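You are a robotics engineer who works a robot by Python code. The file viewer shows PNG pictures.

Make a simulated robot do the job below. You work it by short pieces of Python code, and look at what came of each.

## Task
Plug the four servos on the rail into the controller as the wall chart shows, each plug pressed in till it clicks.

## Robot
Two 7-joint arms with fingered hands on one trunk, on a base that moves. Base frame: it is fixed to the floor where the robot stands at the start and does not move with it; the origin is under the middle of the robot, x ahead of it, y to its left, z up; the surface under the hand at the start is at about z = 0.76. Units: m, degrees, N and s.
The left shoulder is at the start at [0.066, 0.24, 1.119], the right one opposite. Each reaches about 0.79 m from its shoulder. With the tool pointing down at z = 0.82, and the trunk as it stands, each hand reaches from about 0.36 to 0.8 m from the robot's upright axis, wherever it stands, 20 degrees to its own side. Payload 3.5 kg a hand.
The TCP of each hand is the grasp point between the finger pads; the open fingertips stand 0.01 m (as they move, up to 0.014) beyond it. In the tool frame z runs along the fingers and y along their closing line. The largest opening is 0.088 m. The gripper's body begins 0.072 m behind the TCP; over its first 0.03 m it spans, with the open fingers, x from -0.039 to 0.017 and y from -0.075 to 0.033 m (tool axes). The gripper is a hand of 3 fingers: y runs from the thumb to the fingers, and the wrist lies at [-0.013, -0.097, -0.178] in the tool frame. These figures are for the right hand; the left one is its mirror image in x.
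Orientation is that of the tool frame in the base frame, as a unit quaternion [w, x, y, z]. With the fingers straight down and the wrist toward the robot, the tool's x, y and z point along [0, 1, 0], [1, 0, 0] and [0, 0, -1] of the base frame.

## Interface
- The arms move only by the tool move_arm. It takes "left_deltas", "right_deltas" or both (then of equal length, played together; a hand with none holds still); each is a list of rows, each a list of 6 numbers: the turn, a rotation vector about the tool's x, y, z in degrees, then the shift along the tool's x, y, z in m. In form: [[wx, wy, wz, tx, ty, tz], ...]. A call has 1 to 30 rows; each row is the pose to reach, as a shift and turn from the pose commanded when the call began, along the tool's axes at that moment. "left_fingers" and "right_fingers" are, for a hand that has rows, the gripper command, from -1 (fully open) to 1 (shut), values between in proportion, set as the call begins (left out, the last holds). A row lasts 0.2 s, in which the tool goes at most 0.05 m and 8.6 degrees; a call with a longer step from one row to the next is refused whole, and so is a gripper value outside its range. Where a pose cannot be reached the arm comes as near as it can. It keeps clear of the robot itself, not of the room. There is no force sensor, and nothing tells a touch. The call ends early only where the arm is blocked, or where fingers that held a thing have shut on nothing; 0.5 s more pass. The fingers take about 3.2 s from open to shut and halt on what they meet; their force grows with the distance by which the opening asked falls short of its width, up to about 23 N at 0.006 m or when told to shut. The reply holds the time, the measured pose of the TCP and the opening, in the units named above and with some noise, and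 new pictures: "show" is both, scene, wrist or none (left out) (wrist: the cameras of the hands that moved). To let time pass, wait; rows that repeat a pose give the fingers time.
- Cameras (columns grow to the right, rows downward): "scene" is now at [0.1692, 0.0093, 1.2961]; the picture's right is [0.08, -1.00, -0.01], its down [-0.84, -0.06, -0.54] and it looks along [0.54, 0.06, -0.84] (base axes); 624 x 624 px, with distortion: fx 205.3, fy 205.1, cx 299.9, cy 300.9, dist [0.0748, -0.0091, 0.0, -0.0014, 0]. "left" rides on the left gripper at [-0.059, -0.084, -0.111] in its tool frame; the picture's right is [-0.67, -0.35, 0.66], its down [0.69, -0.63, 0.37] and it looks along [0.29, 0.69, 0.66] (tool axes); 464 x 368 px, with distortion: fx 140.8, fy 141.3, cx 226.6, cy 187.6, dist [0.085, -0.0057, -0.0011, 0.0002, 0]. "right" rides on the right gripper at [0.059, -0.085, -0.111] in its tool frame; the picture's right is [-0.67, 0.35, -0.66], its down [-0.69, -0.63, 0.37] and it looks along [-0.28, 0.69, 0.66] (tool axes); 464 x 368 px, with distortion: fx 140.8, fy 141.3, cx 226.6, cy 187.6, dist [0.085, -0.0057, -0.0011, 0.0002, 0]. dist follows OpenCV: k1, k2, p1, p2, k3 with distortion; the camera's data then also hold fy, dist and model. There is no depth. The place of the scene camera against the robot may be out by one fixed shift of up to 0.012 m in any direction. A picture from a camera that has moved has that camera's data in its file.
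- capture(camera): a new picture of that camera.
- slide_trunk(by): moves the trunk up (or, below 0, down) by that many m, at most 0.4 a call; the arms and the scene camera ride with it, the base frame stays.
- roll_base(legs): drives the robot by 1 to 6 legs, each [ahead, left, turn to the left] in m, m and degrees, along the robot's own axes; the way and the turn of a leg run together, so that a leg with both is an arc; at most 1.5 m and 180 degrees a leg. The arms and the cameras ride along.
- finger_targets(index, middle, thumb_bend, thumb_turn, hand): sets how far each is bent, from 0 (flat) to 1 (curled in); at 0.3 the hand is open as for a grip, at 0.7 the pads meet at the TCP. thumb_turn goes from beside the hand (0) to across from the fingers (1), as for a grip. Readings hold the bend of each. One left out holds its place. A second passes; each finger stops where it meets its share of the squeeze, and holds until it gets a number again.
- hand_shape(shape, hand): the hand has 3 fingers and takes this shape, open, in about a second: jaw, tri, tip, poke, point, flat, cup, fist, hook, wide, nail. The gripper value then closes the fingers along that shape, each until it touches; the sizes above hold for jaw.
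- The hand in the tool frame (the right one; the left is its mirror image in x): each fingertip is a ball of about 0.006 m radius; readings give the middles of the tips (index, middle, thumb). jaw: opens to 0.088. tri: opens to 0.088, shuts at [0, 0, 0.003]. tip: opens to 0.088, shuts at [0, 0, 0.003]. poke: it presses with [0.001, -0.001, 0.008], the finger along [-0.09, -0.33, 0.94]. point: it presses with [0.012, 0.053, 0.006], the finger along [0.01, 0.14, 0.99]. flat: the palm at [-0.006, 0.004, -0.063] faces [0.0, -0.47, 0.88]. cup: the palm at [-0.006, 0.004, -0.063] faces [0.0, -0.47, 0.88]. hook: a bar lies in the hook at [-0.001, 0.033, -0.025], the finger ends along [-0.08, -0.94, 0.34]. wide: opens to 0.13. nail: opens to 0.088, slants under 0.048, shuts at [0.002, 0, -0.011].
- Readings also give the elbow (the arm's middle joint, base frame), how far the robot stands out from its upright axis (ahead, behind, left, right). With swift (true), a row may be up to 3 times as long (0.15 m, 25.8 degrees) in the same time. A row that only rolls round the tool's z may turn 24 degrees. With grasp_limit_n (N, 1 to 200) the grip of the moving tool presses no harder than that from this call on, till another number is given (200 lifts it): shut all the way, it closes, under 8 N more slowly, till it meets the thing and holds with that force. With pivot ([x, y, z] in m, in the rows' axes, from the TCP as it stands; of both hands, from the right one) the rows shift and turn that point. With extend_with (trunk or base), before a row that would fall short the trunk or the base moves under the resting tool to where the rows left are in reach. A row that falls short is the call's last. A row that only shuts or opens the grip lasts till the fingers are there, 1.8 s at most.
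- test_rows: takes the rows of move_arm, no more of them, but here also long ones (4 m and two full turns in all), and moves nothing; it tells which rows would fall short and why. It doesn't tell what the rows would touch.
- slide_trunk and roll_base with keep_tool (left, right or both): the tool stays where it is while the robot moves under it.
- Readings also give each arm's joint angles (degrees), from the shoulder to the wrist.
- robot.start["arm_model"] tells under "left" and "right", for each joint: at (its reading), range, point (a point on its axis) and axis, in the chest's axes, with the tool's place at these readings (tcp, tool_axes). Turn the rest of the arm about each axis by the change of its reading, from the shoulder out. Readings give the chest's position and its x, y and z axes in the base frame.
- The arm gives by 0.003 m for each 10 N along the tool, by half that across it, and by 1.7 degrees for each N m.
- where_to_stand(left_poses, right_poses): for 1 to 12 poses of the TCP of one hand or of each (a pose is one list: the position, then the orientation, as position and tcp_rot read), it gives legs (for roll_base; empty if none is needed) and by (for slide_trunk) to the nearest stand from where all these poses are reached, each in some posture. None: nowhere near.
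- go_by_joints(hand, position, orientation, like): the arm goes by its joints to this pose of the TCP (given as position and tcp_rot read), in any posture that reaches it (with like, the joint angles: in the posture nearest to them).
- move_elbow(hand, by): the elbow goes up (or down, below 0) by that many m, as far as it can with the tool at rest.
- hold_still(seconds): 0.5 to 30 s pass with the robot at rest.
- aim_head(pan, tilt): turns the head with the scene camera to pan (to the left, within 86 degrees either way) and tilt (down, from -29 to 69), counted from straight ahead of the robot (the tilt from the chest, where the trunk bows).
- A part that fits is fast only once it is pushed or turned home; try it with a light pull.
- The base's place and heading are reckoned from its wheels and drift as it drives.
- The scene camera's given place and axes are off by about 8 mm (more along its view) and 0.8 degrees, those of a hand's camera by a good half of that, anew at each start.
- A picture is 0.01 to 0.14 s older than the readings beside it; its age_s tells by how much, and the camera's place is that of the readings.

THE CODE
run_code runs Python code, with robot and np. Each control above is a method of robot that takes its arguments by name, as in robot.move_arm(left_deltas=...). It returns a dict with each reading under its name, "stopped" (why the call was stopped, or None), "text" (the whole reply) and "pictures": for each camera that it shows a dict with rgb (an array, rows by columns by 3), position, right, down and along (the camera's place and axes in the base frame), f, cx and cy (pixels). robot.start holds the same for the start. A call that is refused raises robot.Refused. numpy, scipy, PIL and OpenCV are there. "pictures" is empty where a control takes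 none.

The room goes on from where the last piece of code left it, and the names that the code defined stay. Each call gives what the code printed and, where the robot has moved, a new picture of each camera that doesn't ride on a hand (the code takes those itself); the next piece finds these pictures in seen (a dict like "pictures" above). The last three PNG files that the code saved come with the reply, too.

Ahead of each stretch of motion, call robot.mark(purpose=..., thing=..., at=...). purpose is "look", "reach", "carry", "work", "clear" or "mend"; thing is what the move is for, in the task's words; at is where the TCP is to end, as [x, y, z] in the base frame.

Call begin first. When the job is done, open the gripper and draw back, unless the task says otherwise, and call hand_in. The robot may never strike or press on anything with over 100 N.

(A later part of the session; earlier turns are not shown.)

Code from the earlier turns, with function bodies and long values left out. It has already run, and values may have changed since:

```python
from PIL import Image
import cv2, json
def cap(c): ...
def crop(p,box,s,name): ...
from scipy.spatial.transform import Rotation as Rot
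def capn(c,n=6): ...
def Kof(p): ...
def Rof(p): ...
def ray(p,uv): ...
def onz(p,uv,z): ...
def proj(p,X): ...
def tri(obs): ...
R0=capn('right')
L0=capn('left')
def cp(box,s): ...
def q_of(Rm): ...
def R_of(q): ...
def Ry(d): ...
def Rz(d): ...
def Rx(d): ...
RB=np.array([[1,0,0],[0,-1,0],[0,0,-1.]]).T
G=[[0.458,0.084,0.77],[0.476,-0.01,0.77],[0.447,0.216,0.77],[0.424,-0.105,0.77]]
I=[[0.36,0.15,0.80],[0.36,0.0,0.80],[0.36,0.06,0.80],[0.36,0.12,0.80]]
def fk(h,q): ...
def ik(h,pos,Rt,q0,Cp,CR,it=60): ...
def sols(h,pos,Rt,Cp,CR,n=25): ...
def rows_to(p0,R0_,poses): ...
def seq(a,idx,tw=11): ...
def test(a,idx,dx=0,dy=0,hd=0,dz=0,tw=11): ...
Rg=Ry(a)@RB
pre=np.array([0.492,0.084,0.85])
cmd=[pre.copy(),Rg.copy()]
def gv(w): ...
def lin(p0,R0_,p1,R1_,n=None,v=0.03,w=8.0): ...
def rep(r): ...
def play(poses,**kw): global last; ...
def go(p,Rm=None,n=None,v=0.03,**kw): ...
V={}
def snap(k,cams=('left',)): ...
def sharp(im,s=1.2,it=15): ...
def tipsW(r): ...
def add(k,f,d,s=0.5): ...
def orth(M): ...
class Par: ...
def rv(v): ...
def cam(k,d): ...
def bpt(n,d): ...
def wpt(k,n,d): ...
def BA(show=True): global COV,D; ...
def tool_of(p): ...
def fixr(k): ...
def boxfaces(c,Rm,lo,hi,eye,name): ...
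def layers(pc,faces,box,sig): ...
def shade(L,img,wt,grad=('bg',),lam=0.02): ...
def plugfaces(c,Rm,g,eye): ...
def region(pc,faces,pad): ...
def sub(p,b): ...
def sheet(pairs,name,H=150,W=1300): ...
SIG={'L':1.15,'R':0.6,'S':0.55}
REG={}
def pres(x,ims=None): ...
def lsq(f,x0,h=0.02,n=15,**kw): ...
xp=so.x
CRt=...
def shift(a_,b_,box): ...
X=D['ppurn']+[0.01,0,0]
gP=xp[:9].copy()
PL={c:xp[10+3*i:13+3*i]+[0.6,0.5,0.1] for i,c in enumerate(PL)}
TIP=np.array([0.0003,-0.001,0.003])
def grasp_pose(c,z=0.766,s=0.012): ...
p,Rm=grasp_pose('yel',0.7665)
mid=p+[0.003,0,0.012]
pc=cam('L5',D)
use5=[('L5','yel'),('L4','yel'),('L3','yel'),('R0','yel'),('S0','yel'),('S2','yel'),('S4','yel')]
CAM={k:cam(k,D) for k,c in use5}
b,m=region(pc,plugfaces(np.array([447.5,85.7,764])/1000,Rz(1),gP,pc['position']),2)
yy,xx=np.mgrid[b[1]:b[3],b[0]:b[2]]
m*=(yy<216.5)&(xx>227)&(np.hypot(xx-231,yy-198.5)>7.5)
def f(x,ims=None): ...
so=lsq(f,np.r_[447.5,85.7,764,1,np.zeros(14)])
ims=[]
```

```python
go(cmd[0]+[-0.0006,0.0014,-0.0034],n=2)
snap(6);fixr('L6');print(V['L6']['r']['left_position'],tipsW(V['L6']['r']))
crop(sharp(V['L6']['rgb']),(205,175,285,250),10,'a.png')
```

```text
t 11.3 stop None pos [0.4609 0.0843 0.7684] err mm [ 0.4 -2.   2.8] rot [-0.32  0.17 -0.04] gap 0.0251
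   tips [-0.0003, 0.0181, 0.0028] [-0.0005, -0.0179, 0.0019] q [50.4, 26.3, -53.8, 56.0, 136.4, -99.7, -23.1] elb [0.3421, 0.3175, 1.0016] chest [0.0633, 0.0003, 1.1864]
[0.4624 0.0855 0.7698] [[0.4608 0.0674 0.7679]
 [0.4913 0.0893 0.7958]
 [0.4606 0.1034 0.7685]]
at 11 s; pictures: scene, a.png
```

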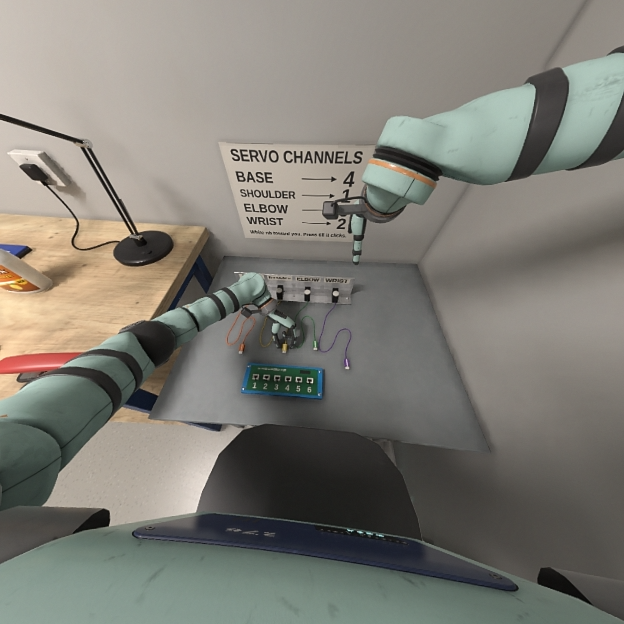

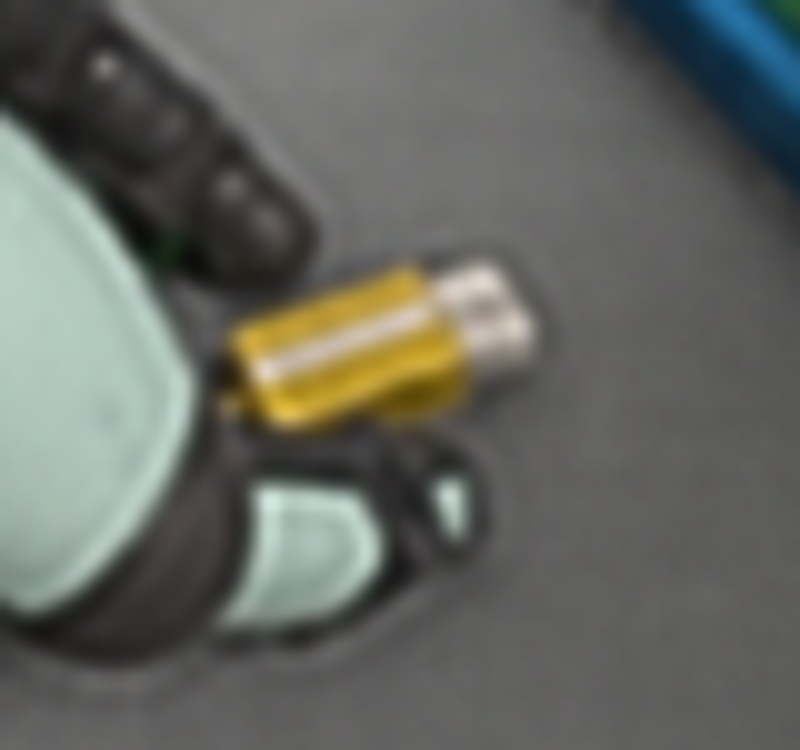

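```python
def ballpts(pc,X,r):
    d=X-pc['position'];d/=np.linalg.norm(d);u=np.cross(d,[0,0,1.]);u/=np.linalg.norm(u);v=np.cross(d,u)
    t=np.linspace(0,2*np.pi,40)[:,None];return X+r*(np.cos(t)*u+np.sin(t)*v)
def over(pc,box,s,polys,name=None,sh=True,gam=1.0):
    im=sharp(pc['rgb']) if sh else pc['rgb']
    im=((im/255.)**gam*255).astype(np.uint8)
    im=cv2.resize(im[box[1]:box[3],box[0]:box[2]],None,fx=s,fy=s,interpolation=cv2.INTER_CUBIC)
    for W in polys:
        uv=(proj(pc,W)+.5-box[:2])*s-.5
        cv2.polylines(im,[np.round(uv*16).astype(np.int32)],True,(255,0,0),1,cv2.LINE_AA,4)
    if name: Image.fromarray(im).save(name)
    return im
ims=[]
for k in ('L3','L4','L6'):
    pc=cam(k,D);T=tipsW(V[k]['r']);ims.append(over(pc,(205,170,280,275),6,[ballpts(pc,T[0],.006),ballpts(pc,T[2],.006)],gam=.6))
Image.fromarray(np.hstack(ims)).save('a.png')
ims=[]
for k in ('4','5'):
    pc=cam('R'+k,D);T=tipsW(V['L'+k]['r']);ims.append(over(pc,(0,225,50,275),12,[ballpts(pc,T[0],.006)],sh=False,gam=.6))
Image.fromarray(np.hstack(ims)).save('b.png')
print(shift('L5','L6',(370,200,450,255)),proj(cam('L6',D),bpt('k1',D))-proj(cam('L5',{'mL':D['mL']}),bpt('k1',D)))
print(shift('L5','L6',(245,135,310,170)),proj(cam('L6',D),bpt('k6',D))-proj(cam('L5',{'mL':D['mL']}),bpt('k6',D)))
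```

```text
[ 0.0764 -1.453 ] [[-0.0553 -2.8815]]
[ 0.1567 -0.5605] [[ 0.2689 -1.1821]]
at 11 s; pictures: a.png, b.png
```

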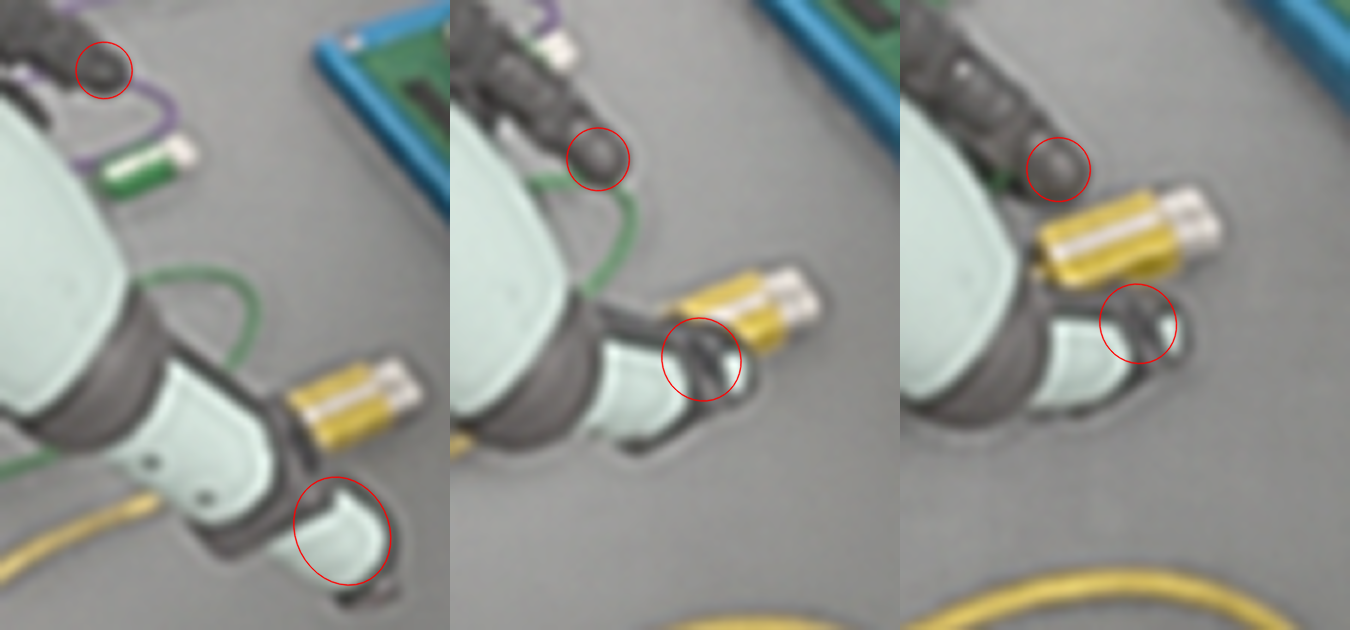

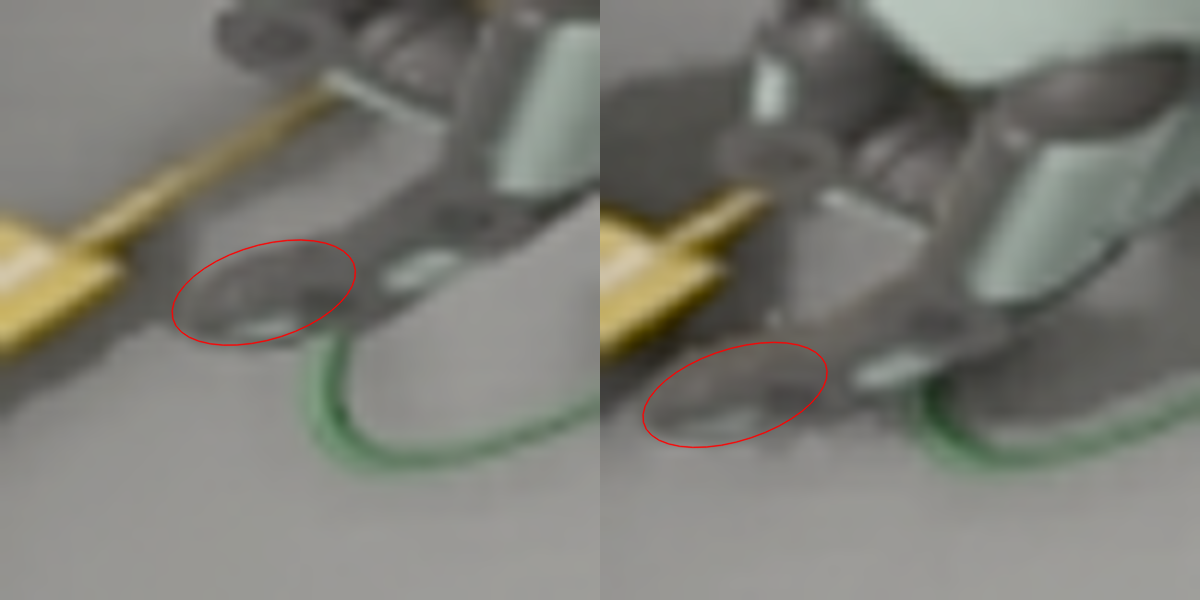

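```python
st=robot.start
TR=np.array(st['right_position'])+np.array(st['right_fingertips'])@R_of(st['right_tcp_rot']).T
pc=dict(R0); a1=over(pc,(180,160,265,280),7,[ballpts(pc,X,.0058) for X in TR],sh=False,gam=.6)
pl,Rl=tool_of(L0);TL=pl+np.array(st['left_fingertips'])@Rl.T
pc=cam('L0',{'mL':D['mL'],'odo':np.zeros(3)}); a2=over(pc,(195,160,280,280),7,[ballpts(pc,X,.0058) for X in TL],gam=.6)
Image.fromarray(np.hstack([a1,a2])).save('a.png')
snap(6,('scene','right'))
T=tipsW(V['L4']['r']);pc=cam('S4',D);a1=over(pc,(265,305,305,360),14,[ballpts(pc,X,.0058) for X in T],sh=False,gam=.5)
T=tipsW(V['L6']['r']);pc=cam('S6',D);a2=over(pc,(265,305,305,360),14,[ballpts(pc,X,.0058) for X in T],sh=False,gam=.5)
Image.fromarray(np.hstack([a1,a2])).save('b.png')
```

```text
at 11 s; pictures: a.png, b.png
```

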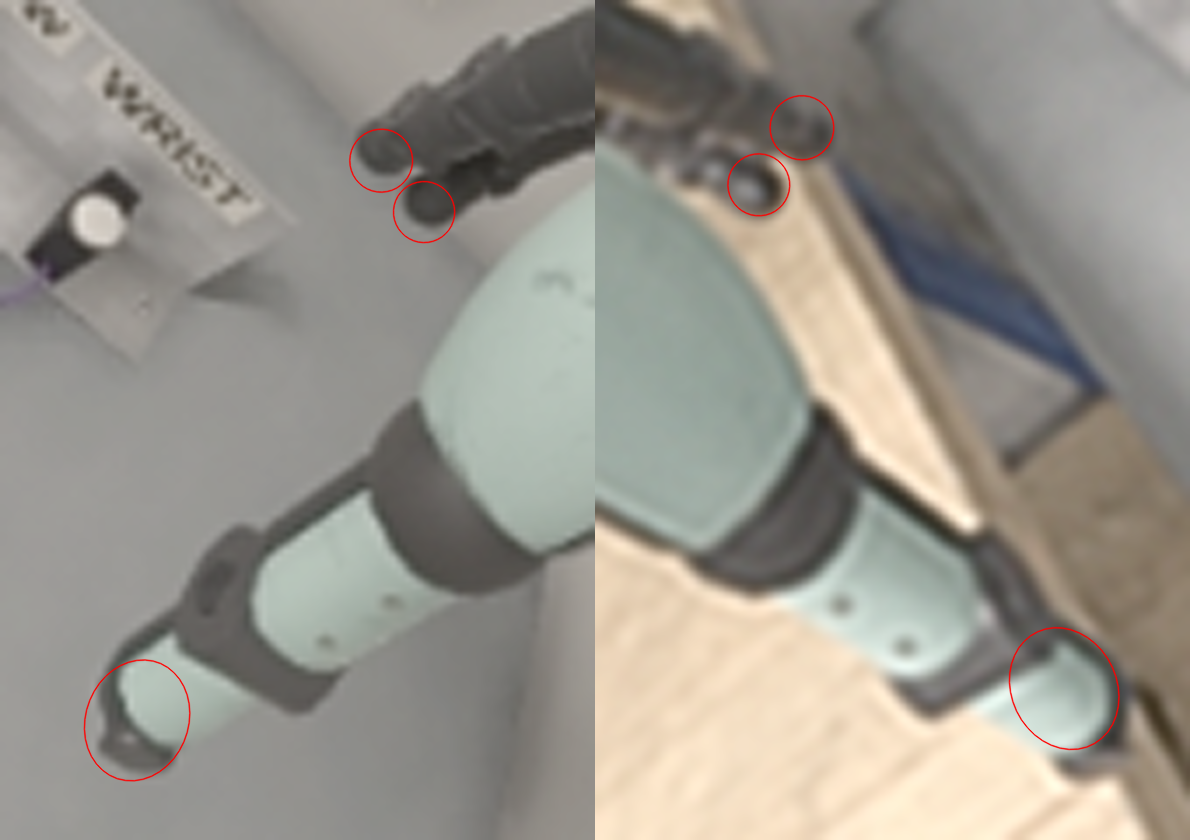

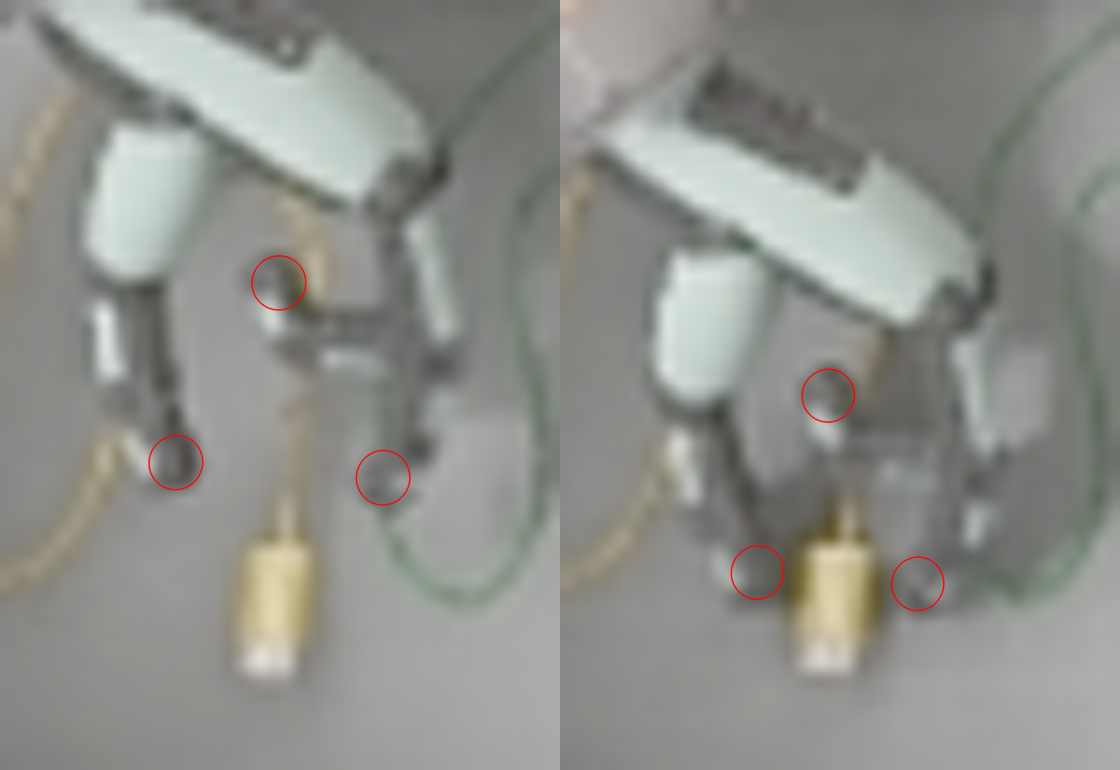

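```python
go(cmd[0]+[0,0,0.0012],n=4,left_fingers=1.0)
print(last['left_bend'])
snap(7,('left','scene','right'));fixr('L7');print(V['L7']['r']['left_position'],tipsW(V['L7']['r']))
Image.fromarray(np.hstack([over(V[k],(210,175,275,245),9,[],gam=.7) for k in ('L6','L7')])).save('a.png')
Image.fromarray(np.hstack([over(V[k],(265,320,305,360),14,[],sh=False,gam=.6) for k in ('S6','S7')])).save('b.png')
```

```text
t 13.3 stop None pos [0.4606 0.0838 0.7688] err mm [ 0.1 -2.5  2. ] rot [-0.64  0.17  0.07] gap 0.0029
   tips [-0.0007, 0.0112, 0.004] [-0.0014, -0.0077, 0.0012] q [50.3, 26.4, -53.7, 56.2, 136.5, -99.6, -23.1] elb [0.3426, 0.3132, 1.0031] chest [0.0634, 0.0001, 1.1863]
[0.63, 0.99, 0.69, 1.0]
[0.4621 0.0838 0.771 ] [[0.4593 0.0726 0.7684]
 [0.4967 0.0881 0.8039]
 [0.4602 0.0915 0.7708]]
at 13 s; pictures: scene, a.png, b.png
```

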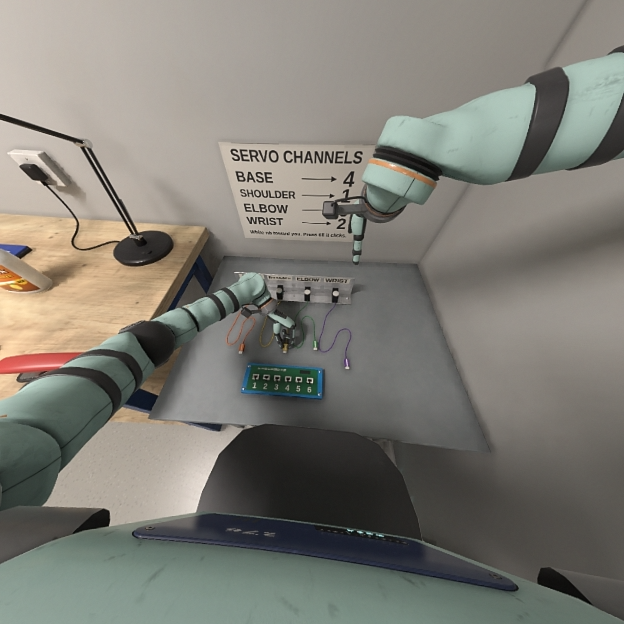

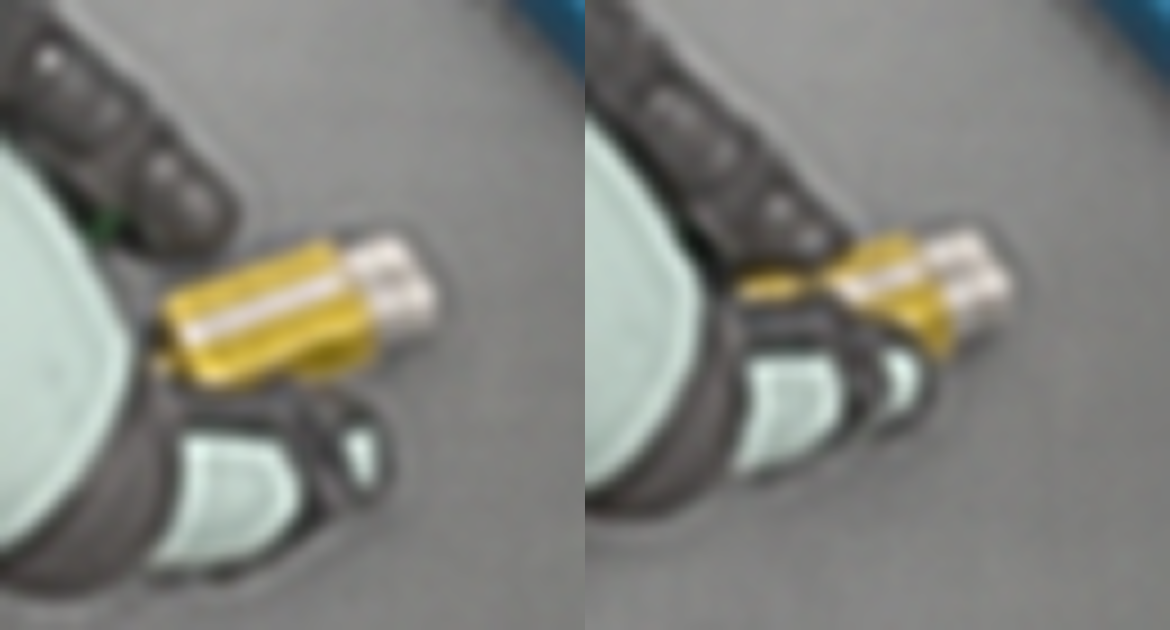

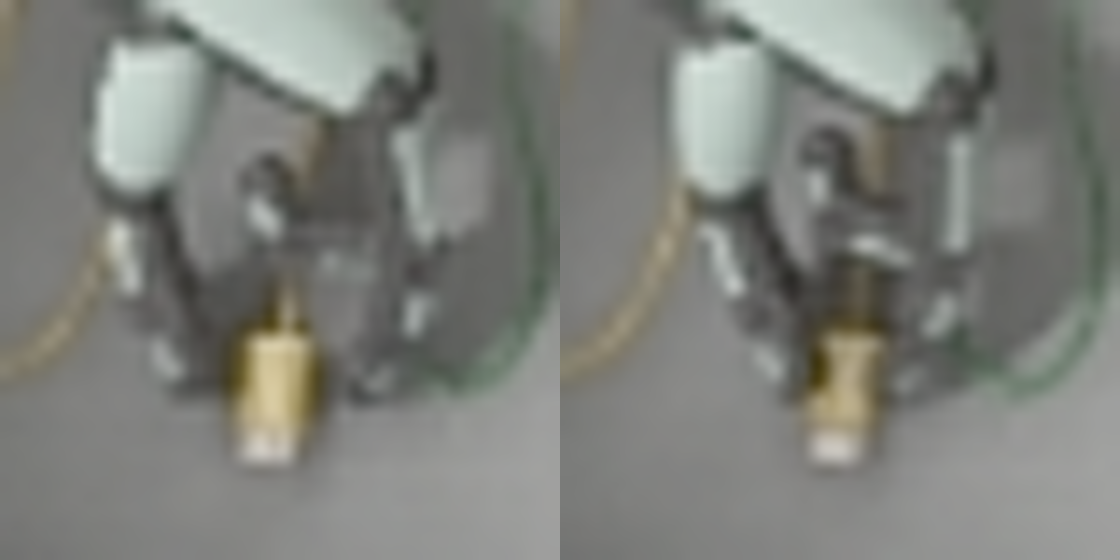

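```python
Image.fromarray(np.hstack([over(V[k],(0,215,60,285),7,[],sh=False,gam=.6) for k in ('R4','R6','R7')])).save('a.png')
pc=cam('L7',D);T=tipsW(V['L7']['r'])
fc=plugfaces(np.array([447.1,85.6,764.4])/1000,Rz(.9),gP,pc['position'])
Image.fromarray(np.hstack([over(pc,(215,185,265,235),12,[ballpts(pc,T[0],.005),ballpts(pc,T[2],.005)]+[W for g in fc for n,W in g if n[0] in 'bn'],gam=.6),over(pc,(215,185,265,235),12,[],gam=.5)])).save('b.png')
print(shift('L6','L7',(370,200,450,255)),shift('L6','L7',(245,135,310,170)),shift('L6','L7',(247,197,264,215)))
Image.fromarray(np.hstack([over(V[k],(275,332,297,358),18,[],sh=False,gam=.6) for k in ('S4','S6','S7')])).save('c.png')
```

```text
[0.6835 0.8255] [-0.0266  0.6274] [-0.8897 -1.0959]
at 13 s; pictures: a.png, b.png, c.png
```

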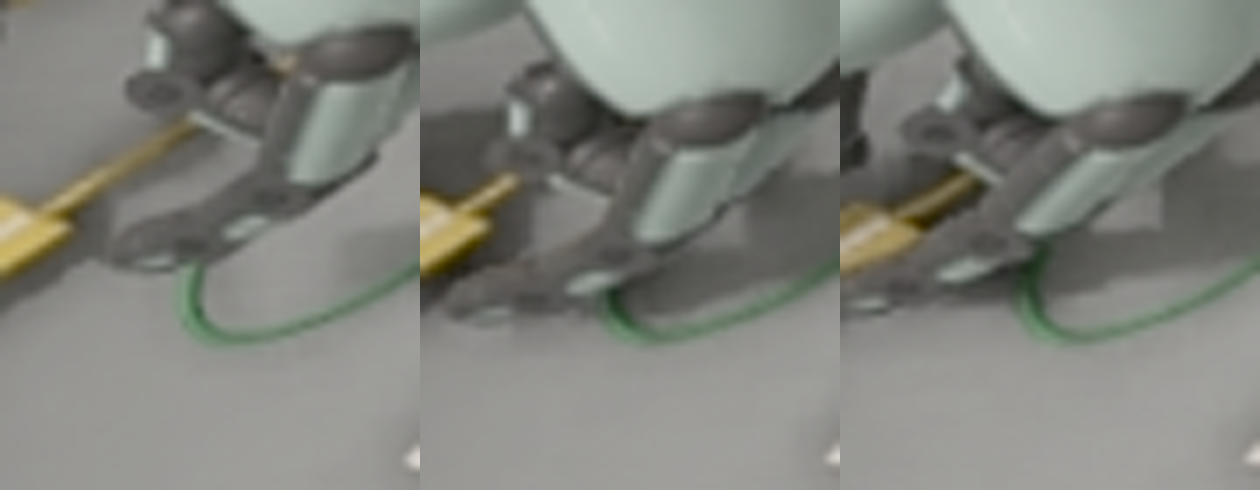

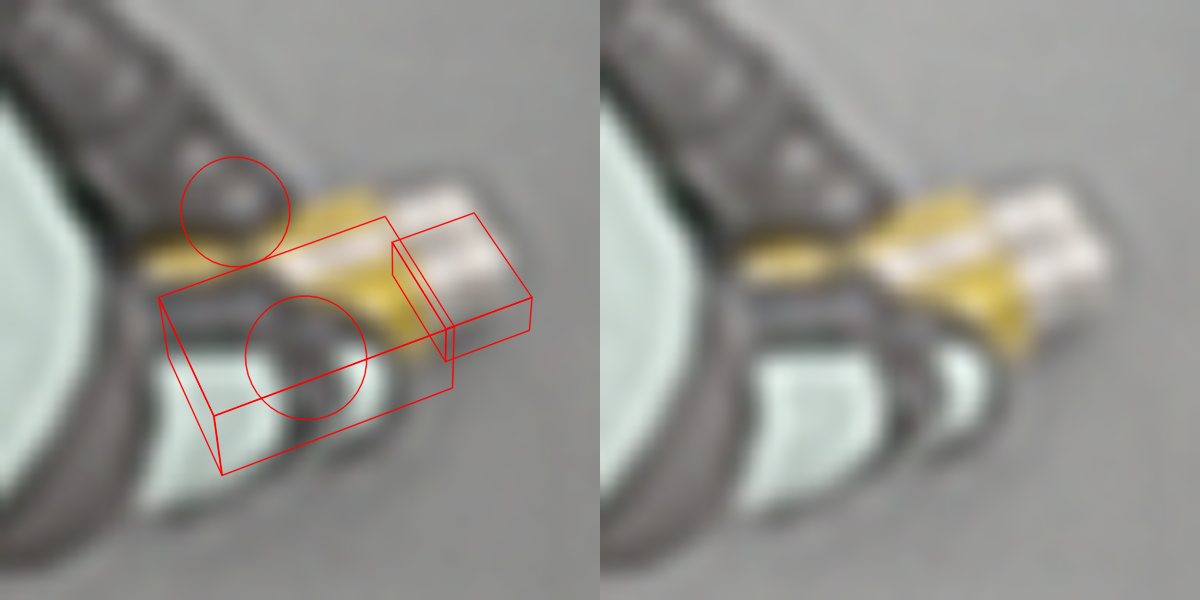

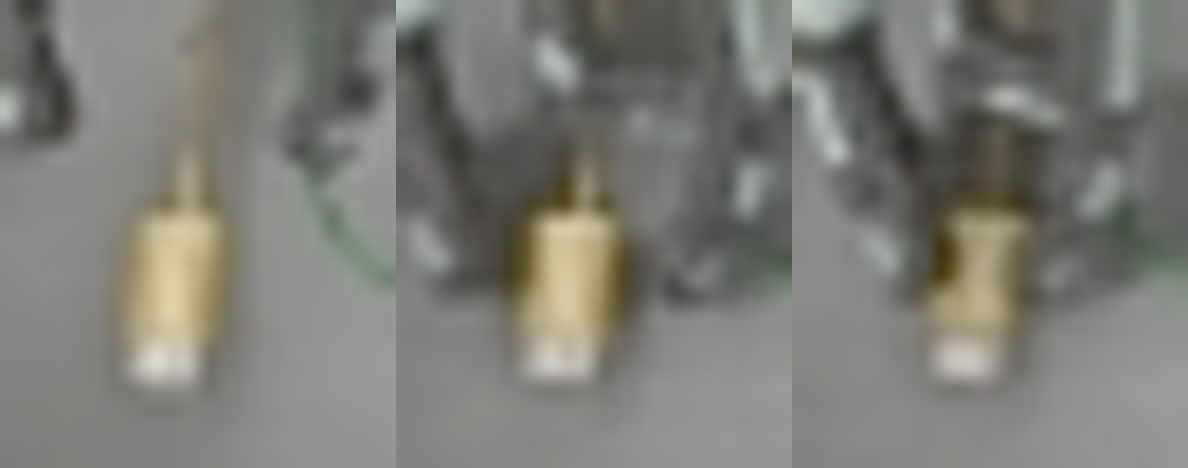

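```python
robot.mark(purpose="mend",thing="SHOULDER servo's plug",at=[0.453,0.084,0.77])
p0=cmd[0].copy()
play([(p0+[0,-0.001,0.001],cmd[1]),(p0+[0,-0.002,0.003],cmd[1]),(p0+[0,-0.002,0.009],cmd[1]),(p0+[0,-0.002,0.016],cmd[1])],left_fingers=gv(0.03))
r=robot.hand_shape(shape='nail',hand='left');rep(r)
go(p0+[-0.005,-0.002,0.009],n=8,left_fingers=gv(0.025));print(last['left_fingertips'],last['left_bend'])
snap(8,('left','scene','right'));fixr('L8')
pc=cam('L8',D);T=tipsW(V['L8']['r']);print(T)
Image.fromarray(np.hstack([over(pc,(195,170,275,250),8,[ballpts(pc,T[0],.005),ballpts(pc,T[2],.005)],gam=.6),over(pc,(195,170,275,250),8,[],gam=.5)])).save('a.png')
pc=cam('S8',D);over(pc,(265,315,305,360),16,[],'b.png',sh=False,gam=.6)
over(V['R8'],(0,200,70,280),9,[],'c.png',sh=False,gam=.6);
```

```text
t 14.6 stop None pos [0.4605 0.085  0.7819] err mm [-0.   0.7 -0.9] rot [-0.21  0.06 -0.08] gap 0.029
   tips [0.0006, 0.0221, 0.002] [0.0001, -0.0225, 0.0018] q [50.4, 28.2, -53.8, 60.4, 136.6, -99.4, -20.2] elb [0.3423, 0.3252, 1.0072] chest [0.064, 0.0001, 1.1859]
t 15.5 stop None pos [0.4606 0.0849 0.7824] err mm [ 0.1  0.6 -0.4] rot [-0.25  0.17 -0.18] gap 0.0809
   tips [-0.0007, 0.0494, 0.0021] [-0.0002, -0.0488, 0.0011] q [50.4, 28.2, -53.8, 60.4, 136.7, -99.4, -20.1] elb [0.3423, 0.3252, 1.0072] chest [0.0641, 0.0, 1.1859]
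t 17.5 stop None pos [0.4558 0.0833 0.776 ] err mm [ 0.3 -1.   0.2] rot [-0.1   0.17 -0.11] gap 0.0252
   tips [-0.0021, 0.0177, -0.0108] [-0.001, -0.0185, -0.0117] q [49.5, 28.0, -53.8, 60.7, 135.7, -98.6, -20.7] elb [0.3396, 0.3266, 1.0021] chest [0.0641, 0.0, 1.1859]
[[-0.0021, 0.0177, -0.0108], [0.007, -0.0033, -0.0397], [-0.001, -0.0185, -0.0117]] [0.7, 0.93, 0.5, 1.0]
[[0.461  0.0652 0.7854]
 [0.4857 0.0866 0.8025]
 [0.462  0.1014 0.7853]]
at 17 s; pictures: scene, a.png, b.png, c.png
```

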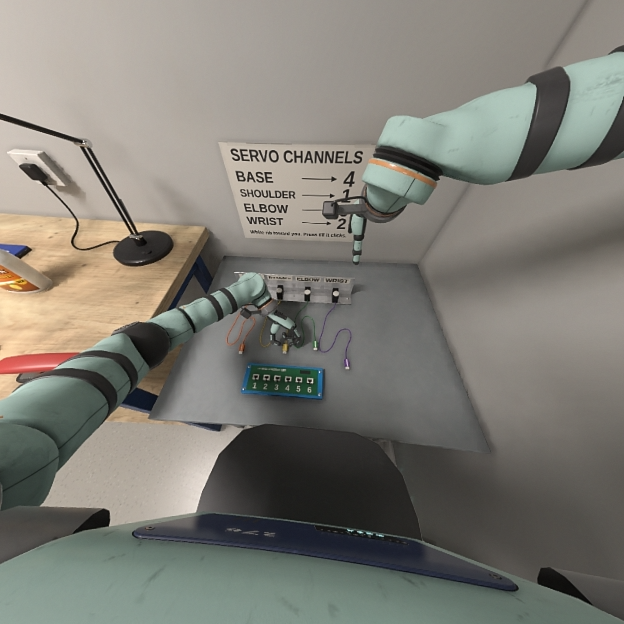

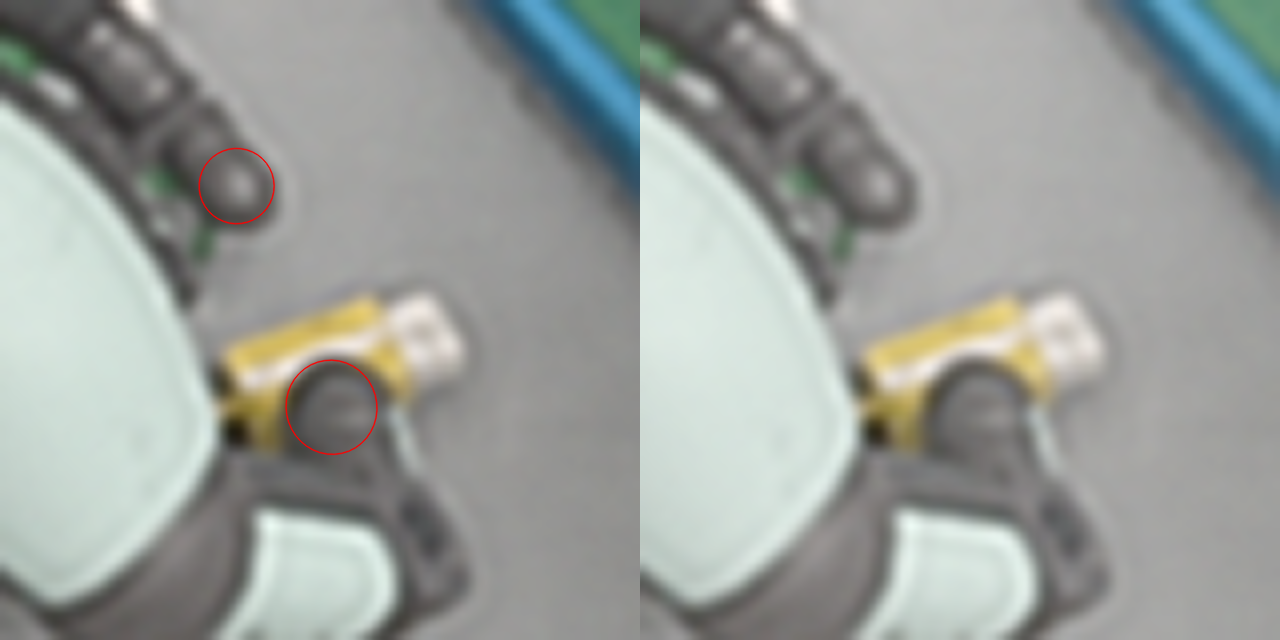

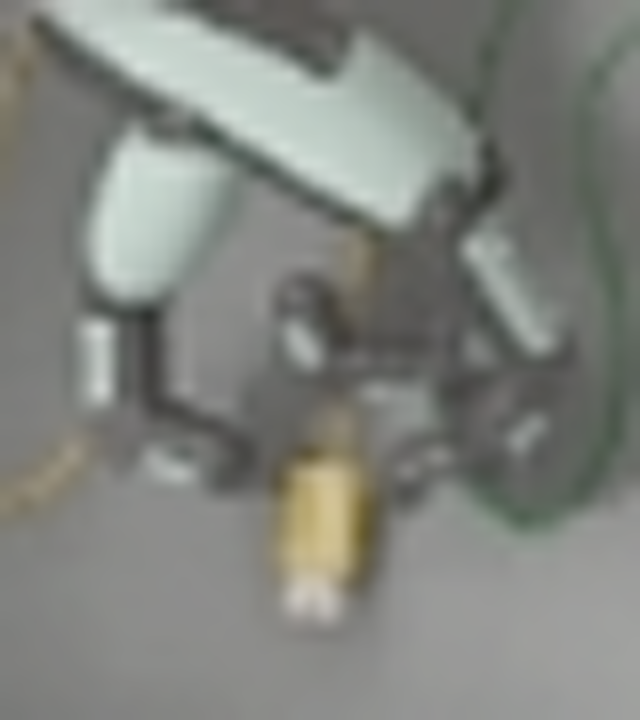

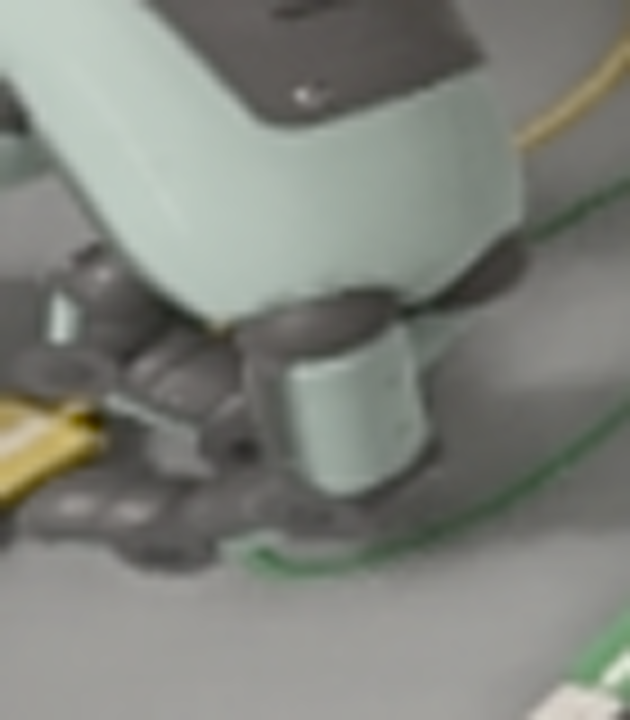

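```python
def fitflat(views,x0,masks={},show=True):
    CAM={k:cam(k,D) for k in views};RG={}
    for k in views:
        pc=CAM[k];b,m=region(pc,plugfaces(np.r_[x0[:2],764.4]/1000,Rz(x0[2]),gP,pc['position']),3)
        yy,xx=np.mgrid[b[1]:b[3],b[0]:b[2]]
        if k in masks: m=m*masks[k](xx,yy)
        RG[k]=(b,m)
    def f(x,ims=None):
        out=[]
        for i,k in enumerate(views):
            pc=dict(CAM[k]);pc['cx']+=x[3+2*i];pc['cy']+=x[4+2*i];b,m=RG[k]
            e,ff,_=shade(layers(pc,plugfaces(np.r_[x[:2],764.4]/1000,Rz(x[2]),gP,pc['position']),b,SIG[k[0]]),sub(pc,b),m);out.append(e/15)
            if ims is not None: ims.append((sub(pc,b),ff*(.5+.5*m[...,None])))
        return np.concatenate(out+[x[3:]/.4])
    so=lsq(f,np.r_[x0,np.zeros(2*len(views))]);print(so.x.round(2),so.sd[:3]);ims=[];f(so.x,ims)
    if show: sheet(ims,'a.png',200)
    return so.x[:3]
PL['yel']=fitflat(['L8','S8'],[447,83.5,1],{'L8':lambda x,y:(np.hypot(x-236.5,y-220.5)>8.5)&(x>224)&(y<220)})
pt,Rt=tool_of(V['L8'])
for n,o in dict(thIP=[('L8',(247.6,235.8)),('S8',(272.6,340.8))],inDIP=[('S8',cp((265,315),16)(460,455)),('R8',cp((0,200),9)(165,545)),('L8',cp((195,170),8)(195,110))],inPIP=[('S8',cp((265,315),16)(545,370)),('R8',cp((0,200),9)(340,520))]).items():
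    X,e=tri([(cam(k,D),uv) for k,uv in o]);print(n,Rt.T@(X-pt),e)
TIP=np.array([-0.0016,-0.0003,-0.0112])
def seq2(a,idx):
    Rg=Ry(a)@RB; Ri=Ry(-90)@Rg; Rm=Ry(-45)@Rg; out=[]
    for i in idx:
        g=np.array(G[i])-[0,0,.004];s=np.array(I[i])-[0,0,.005]; m=(g+s)/2; m[2]=0.83
        out+=[(g+[0.01,0,0.02],Rg),(g,Rg),(m,Rm),(s+[0,0,0.025],Ri),(s,Ri),(s+[-0.02,0,0.03],Ri)]
    return [(p-Rm@TIP,Rm) for p,Rm in out]
for a in (22,26,30,34):
    print(a,robot.test_rows(left_deltas=rows_to(cmd[0],cmd[1],seq2(a,[0,1,2,3])))['text'].split('\n')[0][:200])
```

```text
[447.13  83.75   0.06  -0.21   0.14   0.04   0.43] [0.374  0.3274 0.3968]
thIP [-0.0065 -0.0379 -0.0187] [np.float64(0.0017), np.float64(0.0017)]
inDIP [-0.0052  0.028  -0.0157] [np.float64(0.0017), np.float64(0.0019), np.float64(0.0011)]
inPIP [-0.0095  0.0435 -0.0362] [np.float64(0.0013), np.float64(0.0013)]
22 every row is in reach
26 every row is in reach
30 every row is in reach
34 every row is in reach
at 17 s; pictures: scene, a.png
```

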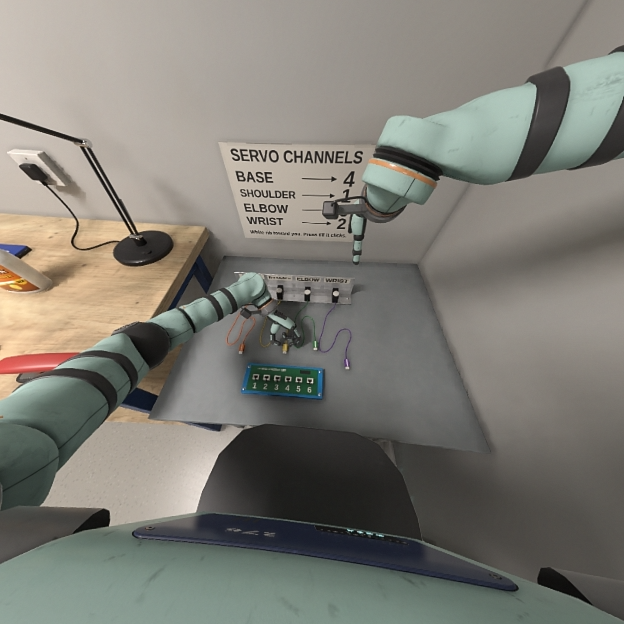

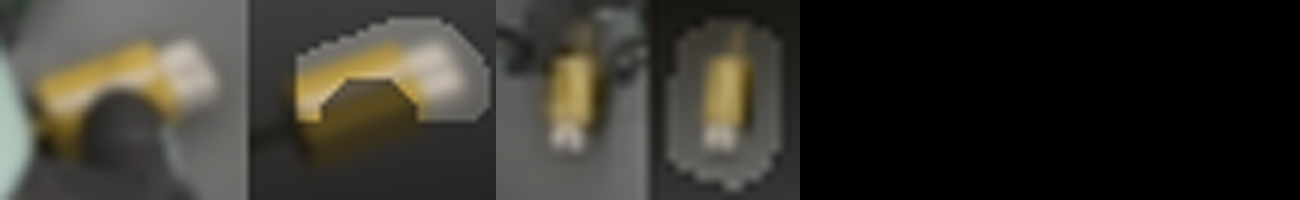

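```python
a=30;Rg=Rz(1.5)@Ry(a)@RB
p,Rm=grasp_pose('yel',0.7655,0.013);print(p)
robot.mark(purpose="reach",thing="SHOULDER servo's plug",at=[float(x) for x in p])
mid=p+[0,0,0.005]
play(lin(cmd[0],cmd[1],mid,Rm,2)+lin(mid,Rm,p,Rm,2))
def look(k,cams=('left','scene'),box=(195,170,275,250)):
    snap(k,cams);fixr('L%s'%k);pc=cam('L%s'%k,D);T=tipsW(V['L%s'%k]['r']);print('tipsW',T[0],T[2],'cam-tool err',((V['L%s'%k]['r']['left_position']-cmd[0])*1000).round(1))
    a1=over(pc,box,8,[],gam=.7)
    if 'scene' in cams:
        ps=cam('S%s'%k,D);u,v=proj(ps,(T[0]+T[2])/2)[0].astype(int);h=(box[3]-box[1])//4
        a1=np.hstack([a1,over(ps,(u-20,v-h,u+20,v+h),16,[],sh=False,gam=.7)])
    Image.fromarray(a1).save('a.png')
look(9)
```

```text
[0.4559 0.0834 0.755 ]
t 18.4 stop None pos [0.4569 0.0826 0.7556] err mm [ 1.  -0.8  0.6] rot [-0.09  0.02 -0.12] gap 0.0255
   tips [-0.0021, 0.0177, -0.0108] [-0.0023, -0.0201, -0.0119] q [45.8, 29.4, -52.5, 66.8, 125.4, -90.1, -25.2] elb [0.3241, 0.3357, 0.9938] chest [0.0639, 0.0, 1.186]
tipsW [0.4605 0.0649 0.7677] [0.46   0.1027 0.7686] cam-tool err [ 0.6 -0.9  2.2]
at 18 s; pictures: scene, a.png
```

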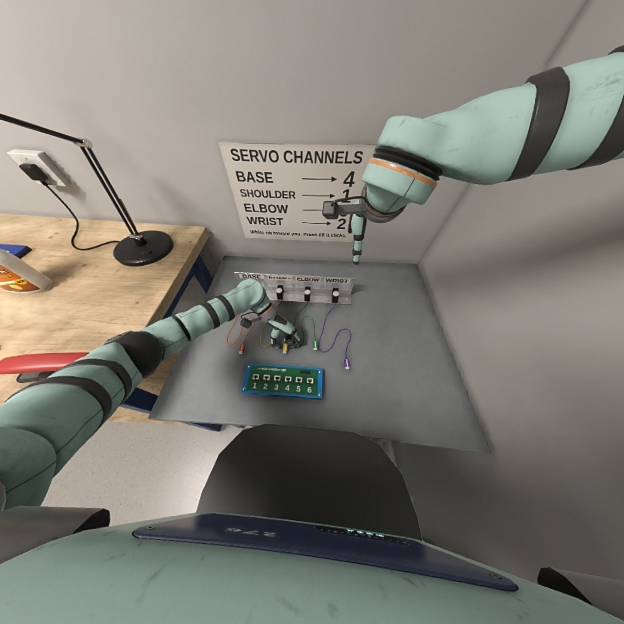

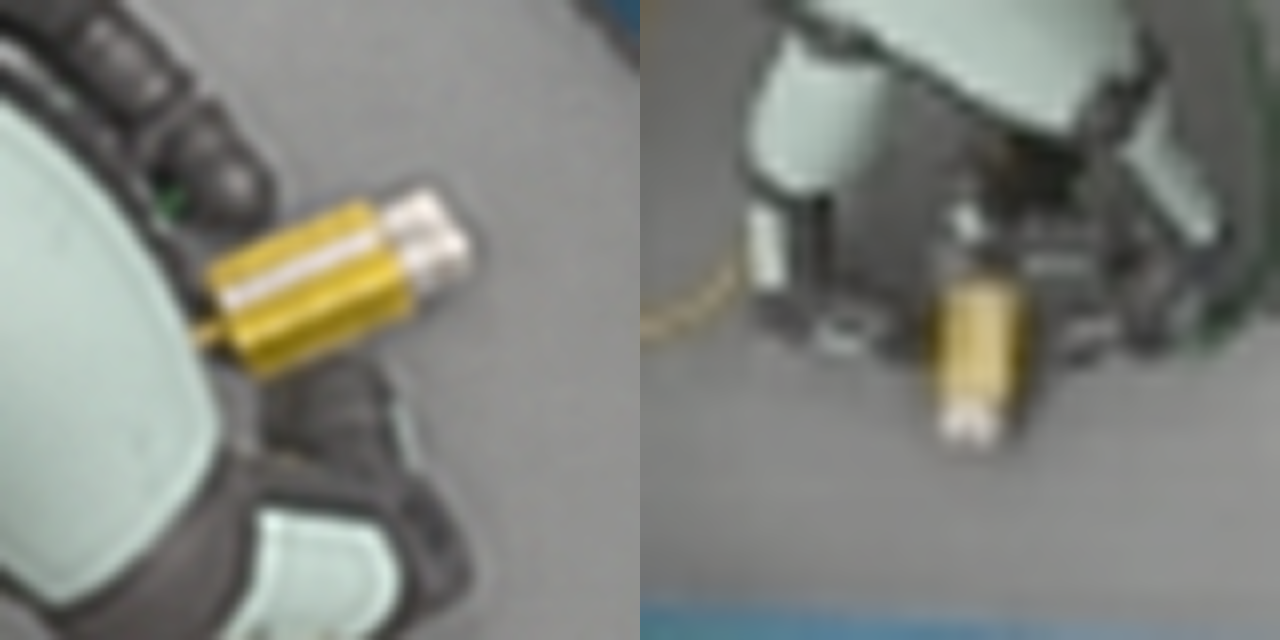

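```python
go(cmd[0]+[0,0,-0.0008],n=3,left_fingers=1.0,grasp_limit_n=9)
print(last['left_bend']);look(10)
```

```text
t 20.2 stop None pos [0.4569 0.0825 0.7554] err mm [ 1.  -0.9  1.2] rot [-0.19 -0.21 -0.09] gap 0.0088
   tips [-0.0031, 0.0092, -0.0104] [-0.0016, -0.0131, -0.012] q [45.8, 29.4, -52.4, 66.8, 125.4, -90.1, -25.3] elb [0.3241, 0.3357, 0.9938] chest [0.0636, 0.0, 1.1859]
[0.74, 0.98, 0.5, 1.0]
tipsW [0.4592 0.0732 0.7677] [0.4607 0.0956 0.7682] cam-tool err [ 0.5 -1.   2.9]
at 20 s; pictures: scene, a.png
```

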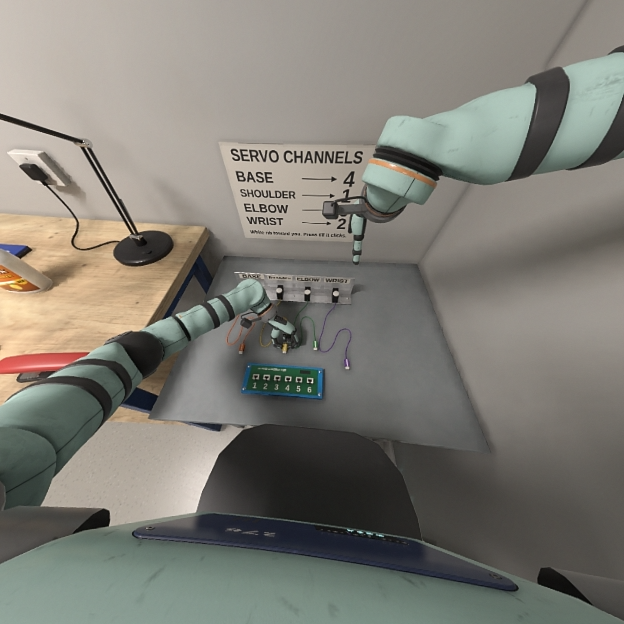

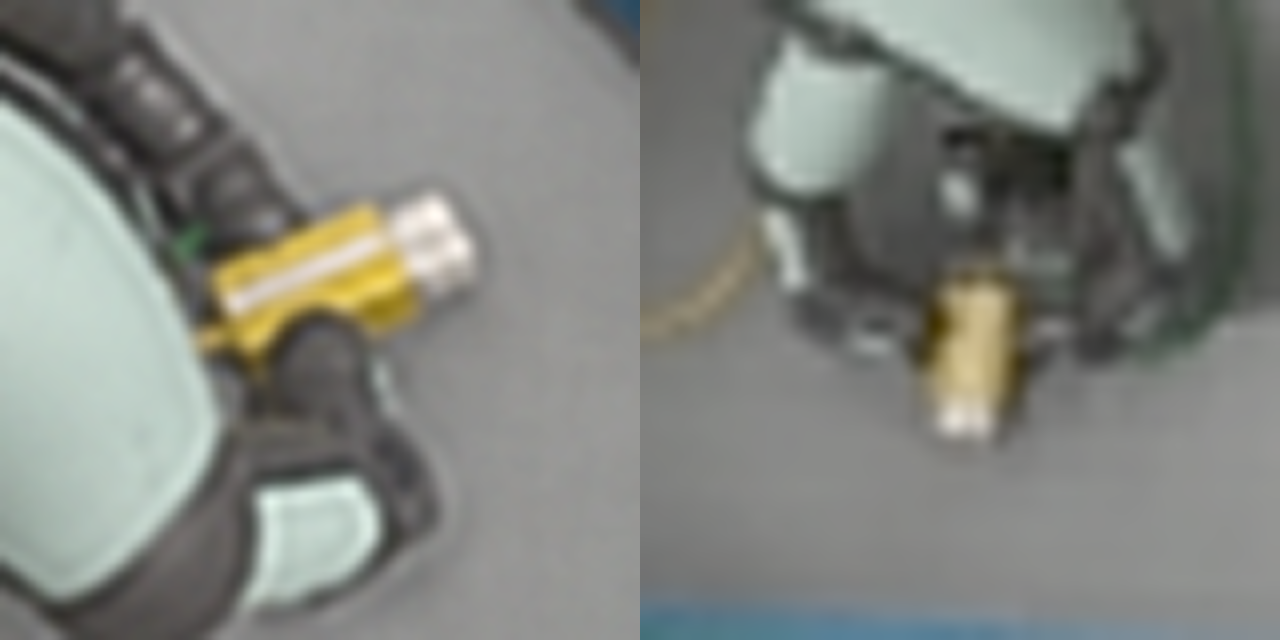

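```python
TIP=np.array([-0.0023,-0.002,-0.0112])
def pinch(): return cmd[0]+cmd[1]@TIP
def plin(P0,R0_,P1,R1_,n=None,v=0.025): return [(p-Rm@TIP,Rm) for p,Rm in lin(np.array(P0,float),R0_,P1,R1_,n,v)]
Ri=Rz(0.3)@Ry(-90)@Rg
s1=bpt('k1',D);print(s1)
robot.mark(purpose="carry",thing="SHOULDER servo's plug",at=[float(x) for x in s1+[0,0,0.025]-Ri@TIP])
P0=pinch();P1=P0+[0,0,0.024];P2=np.array([0.415,0.115,0.822]);Rm=Ry(-45)@cmd[1]
play(plin(P0,cmd[1],P1,cmd[1],3)+plin(P1,cmd[1],P2,Rm))
look(11);crop(V['L11'],(0,0,464,368),2,'b.png')
```

```text
[0.3596 0.152  0.7833]
t 22.6 stop None pos [0.4192 0.1134 0.8113] err mm [-1.   0.5 -0.5] rot [-0.05  0.18 -0.22] gap 0.0081
   tips [-0.0031, 0.0092, -0.0104] [-0.0016, -0.0131, -0.012] q [23.0, 48.7, -43.6, 121.1, 73.4, -63.7, -21.5] elb [0.2136, 0.4461, 0.9871] chest [0.0636, 0.0004, 1.1859]
tipsW [0.4164 0.1047 0.8202] [0.4171 0.127  0.8218] cam-tool err [ 1.8  0.9 -1. ]
at 23 s; pictures: scene, a.png, b.png
```

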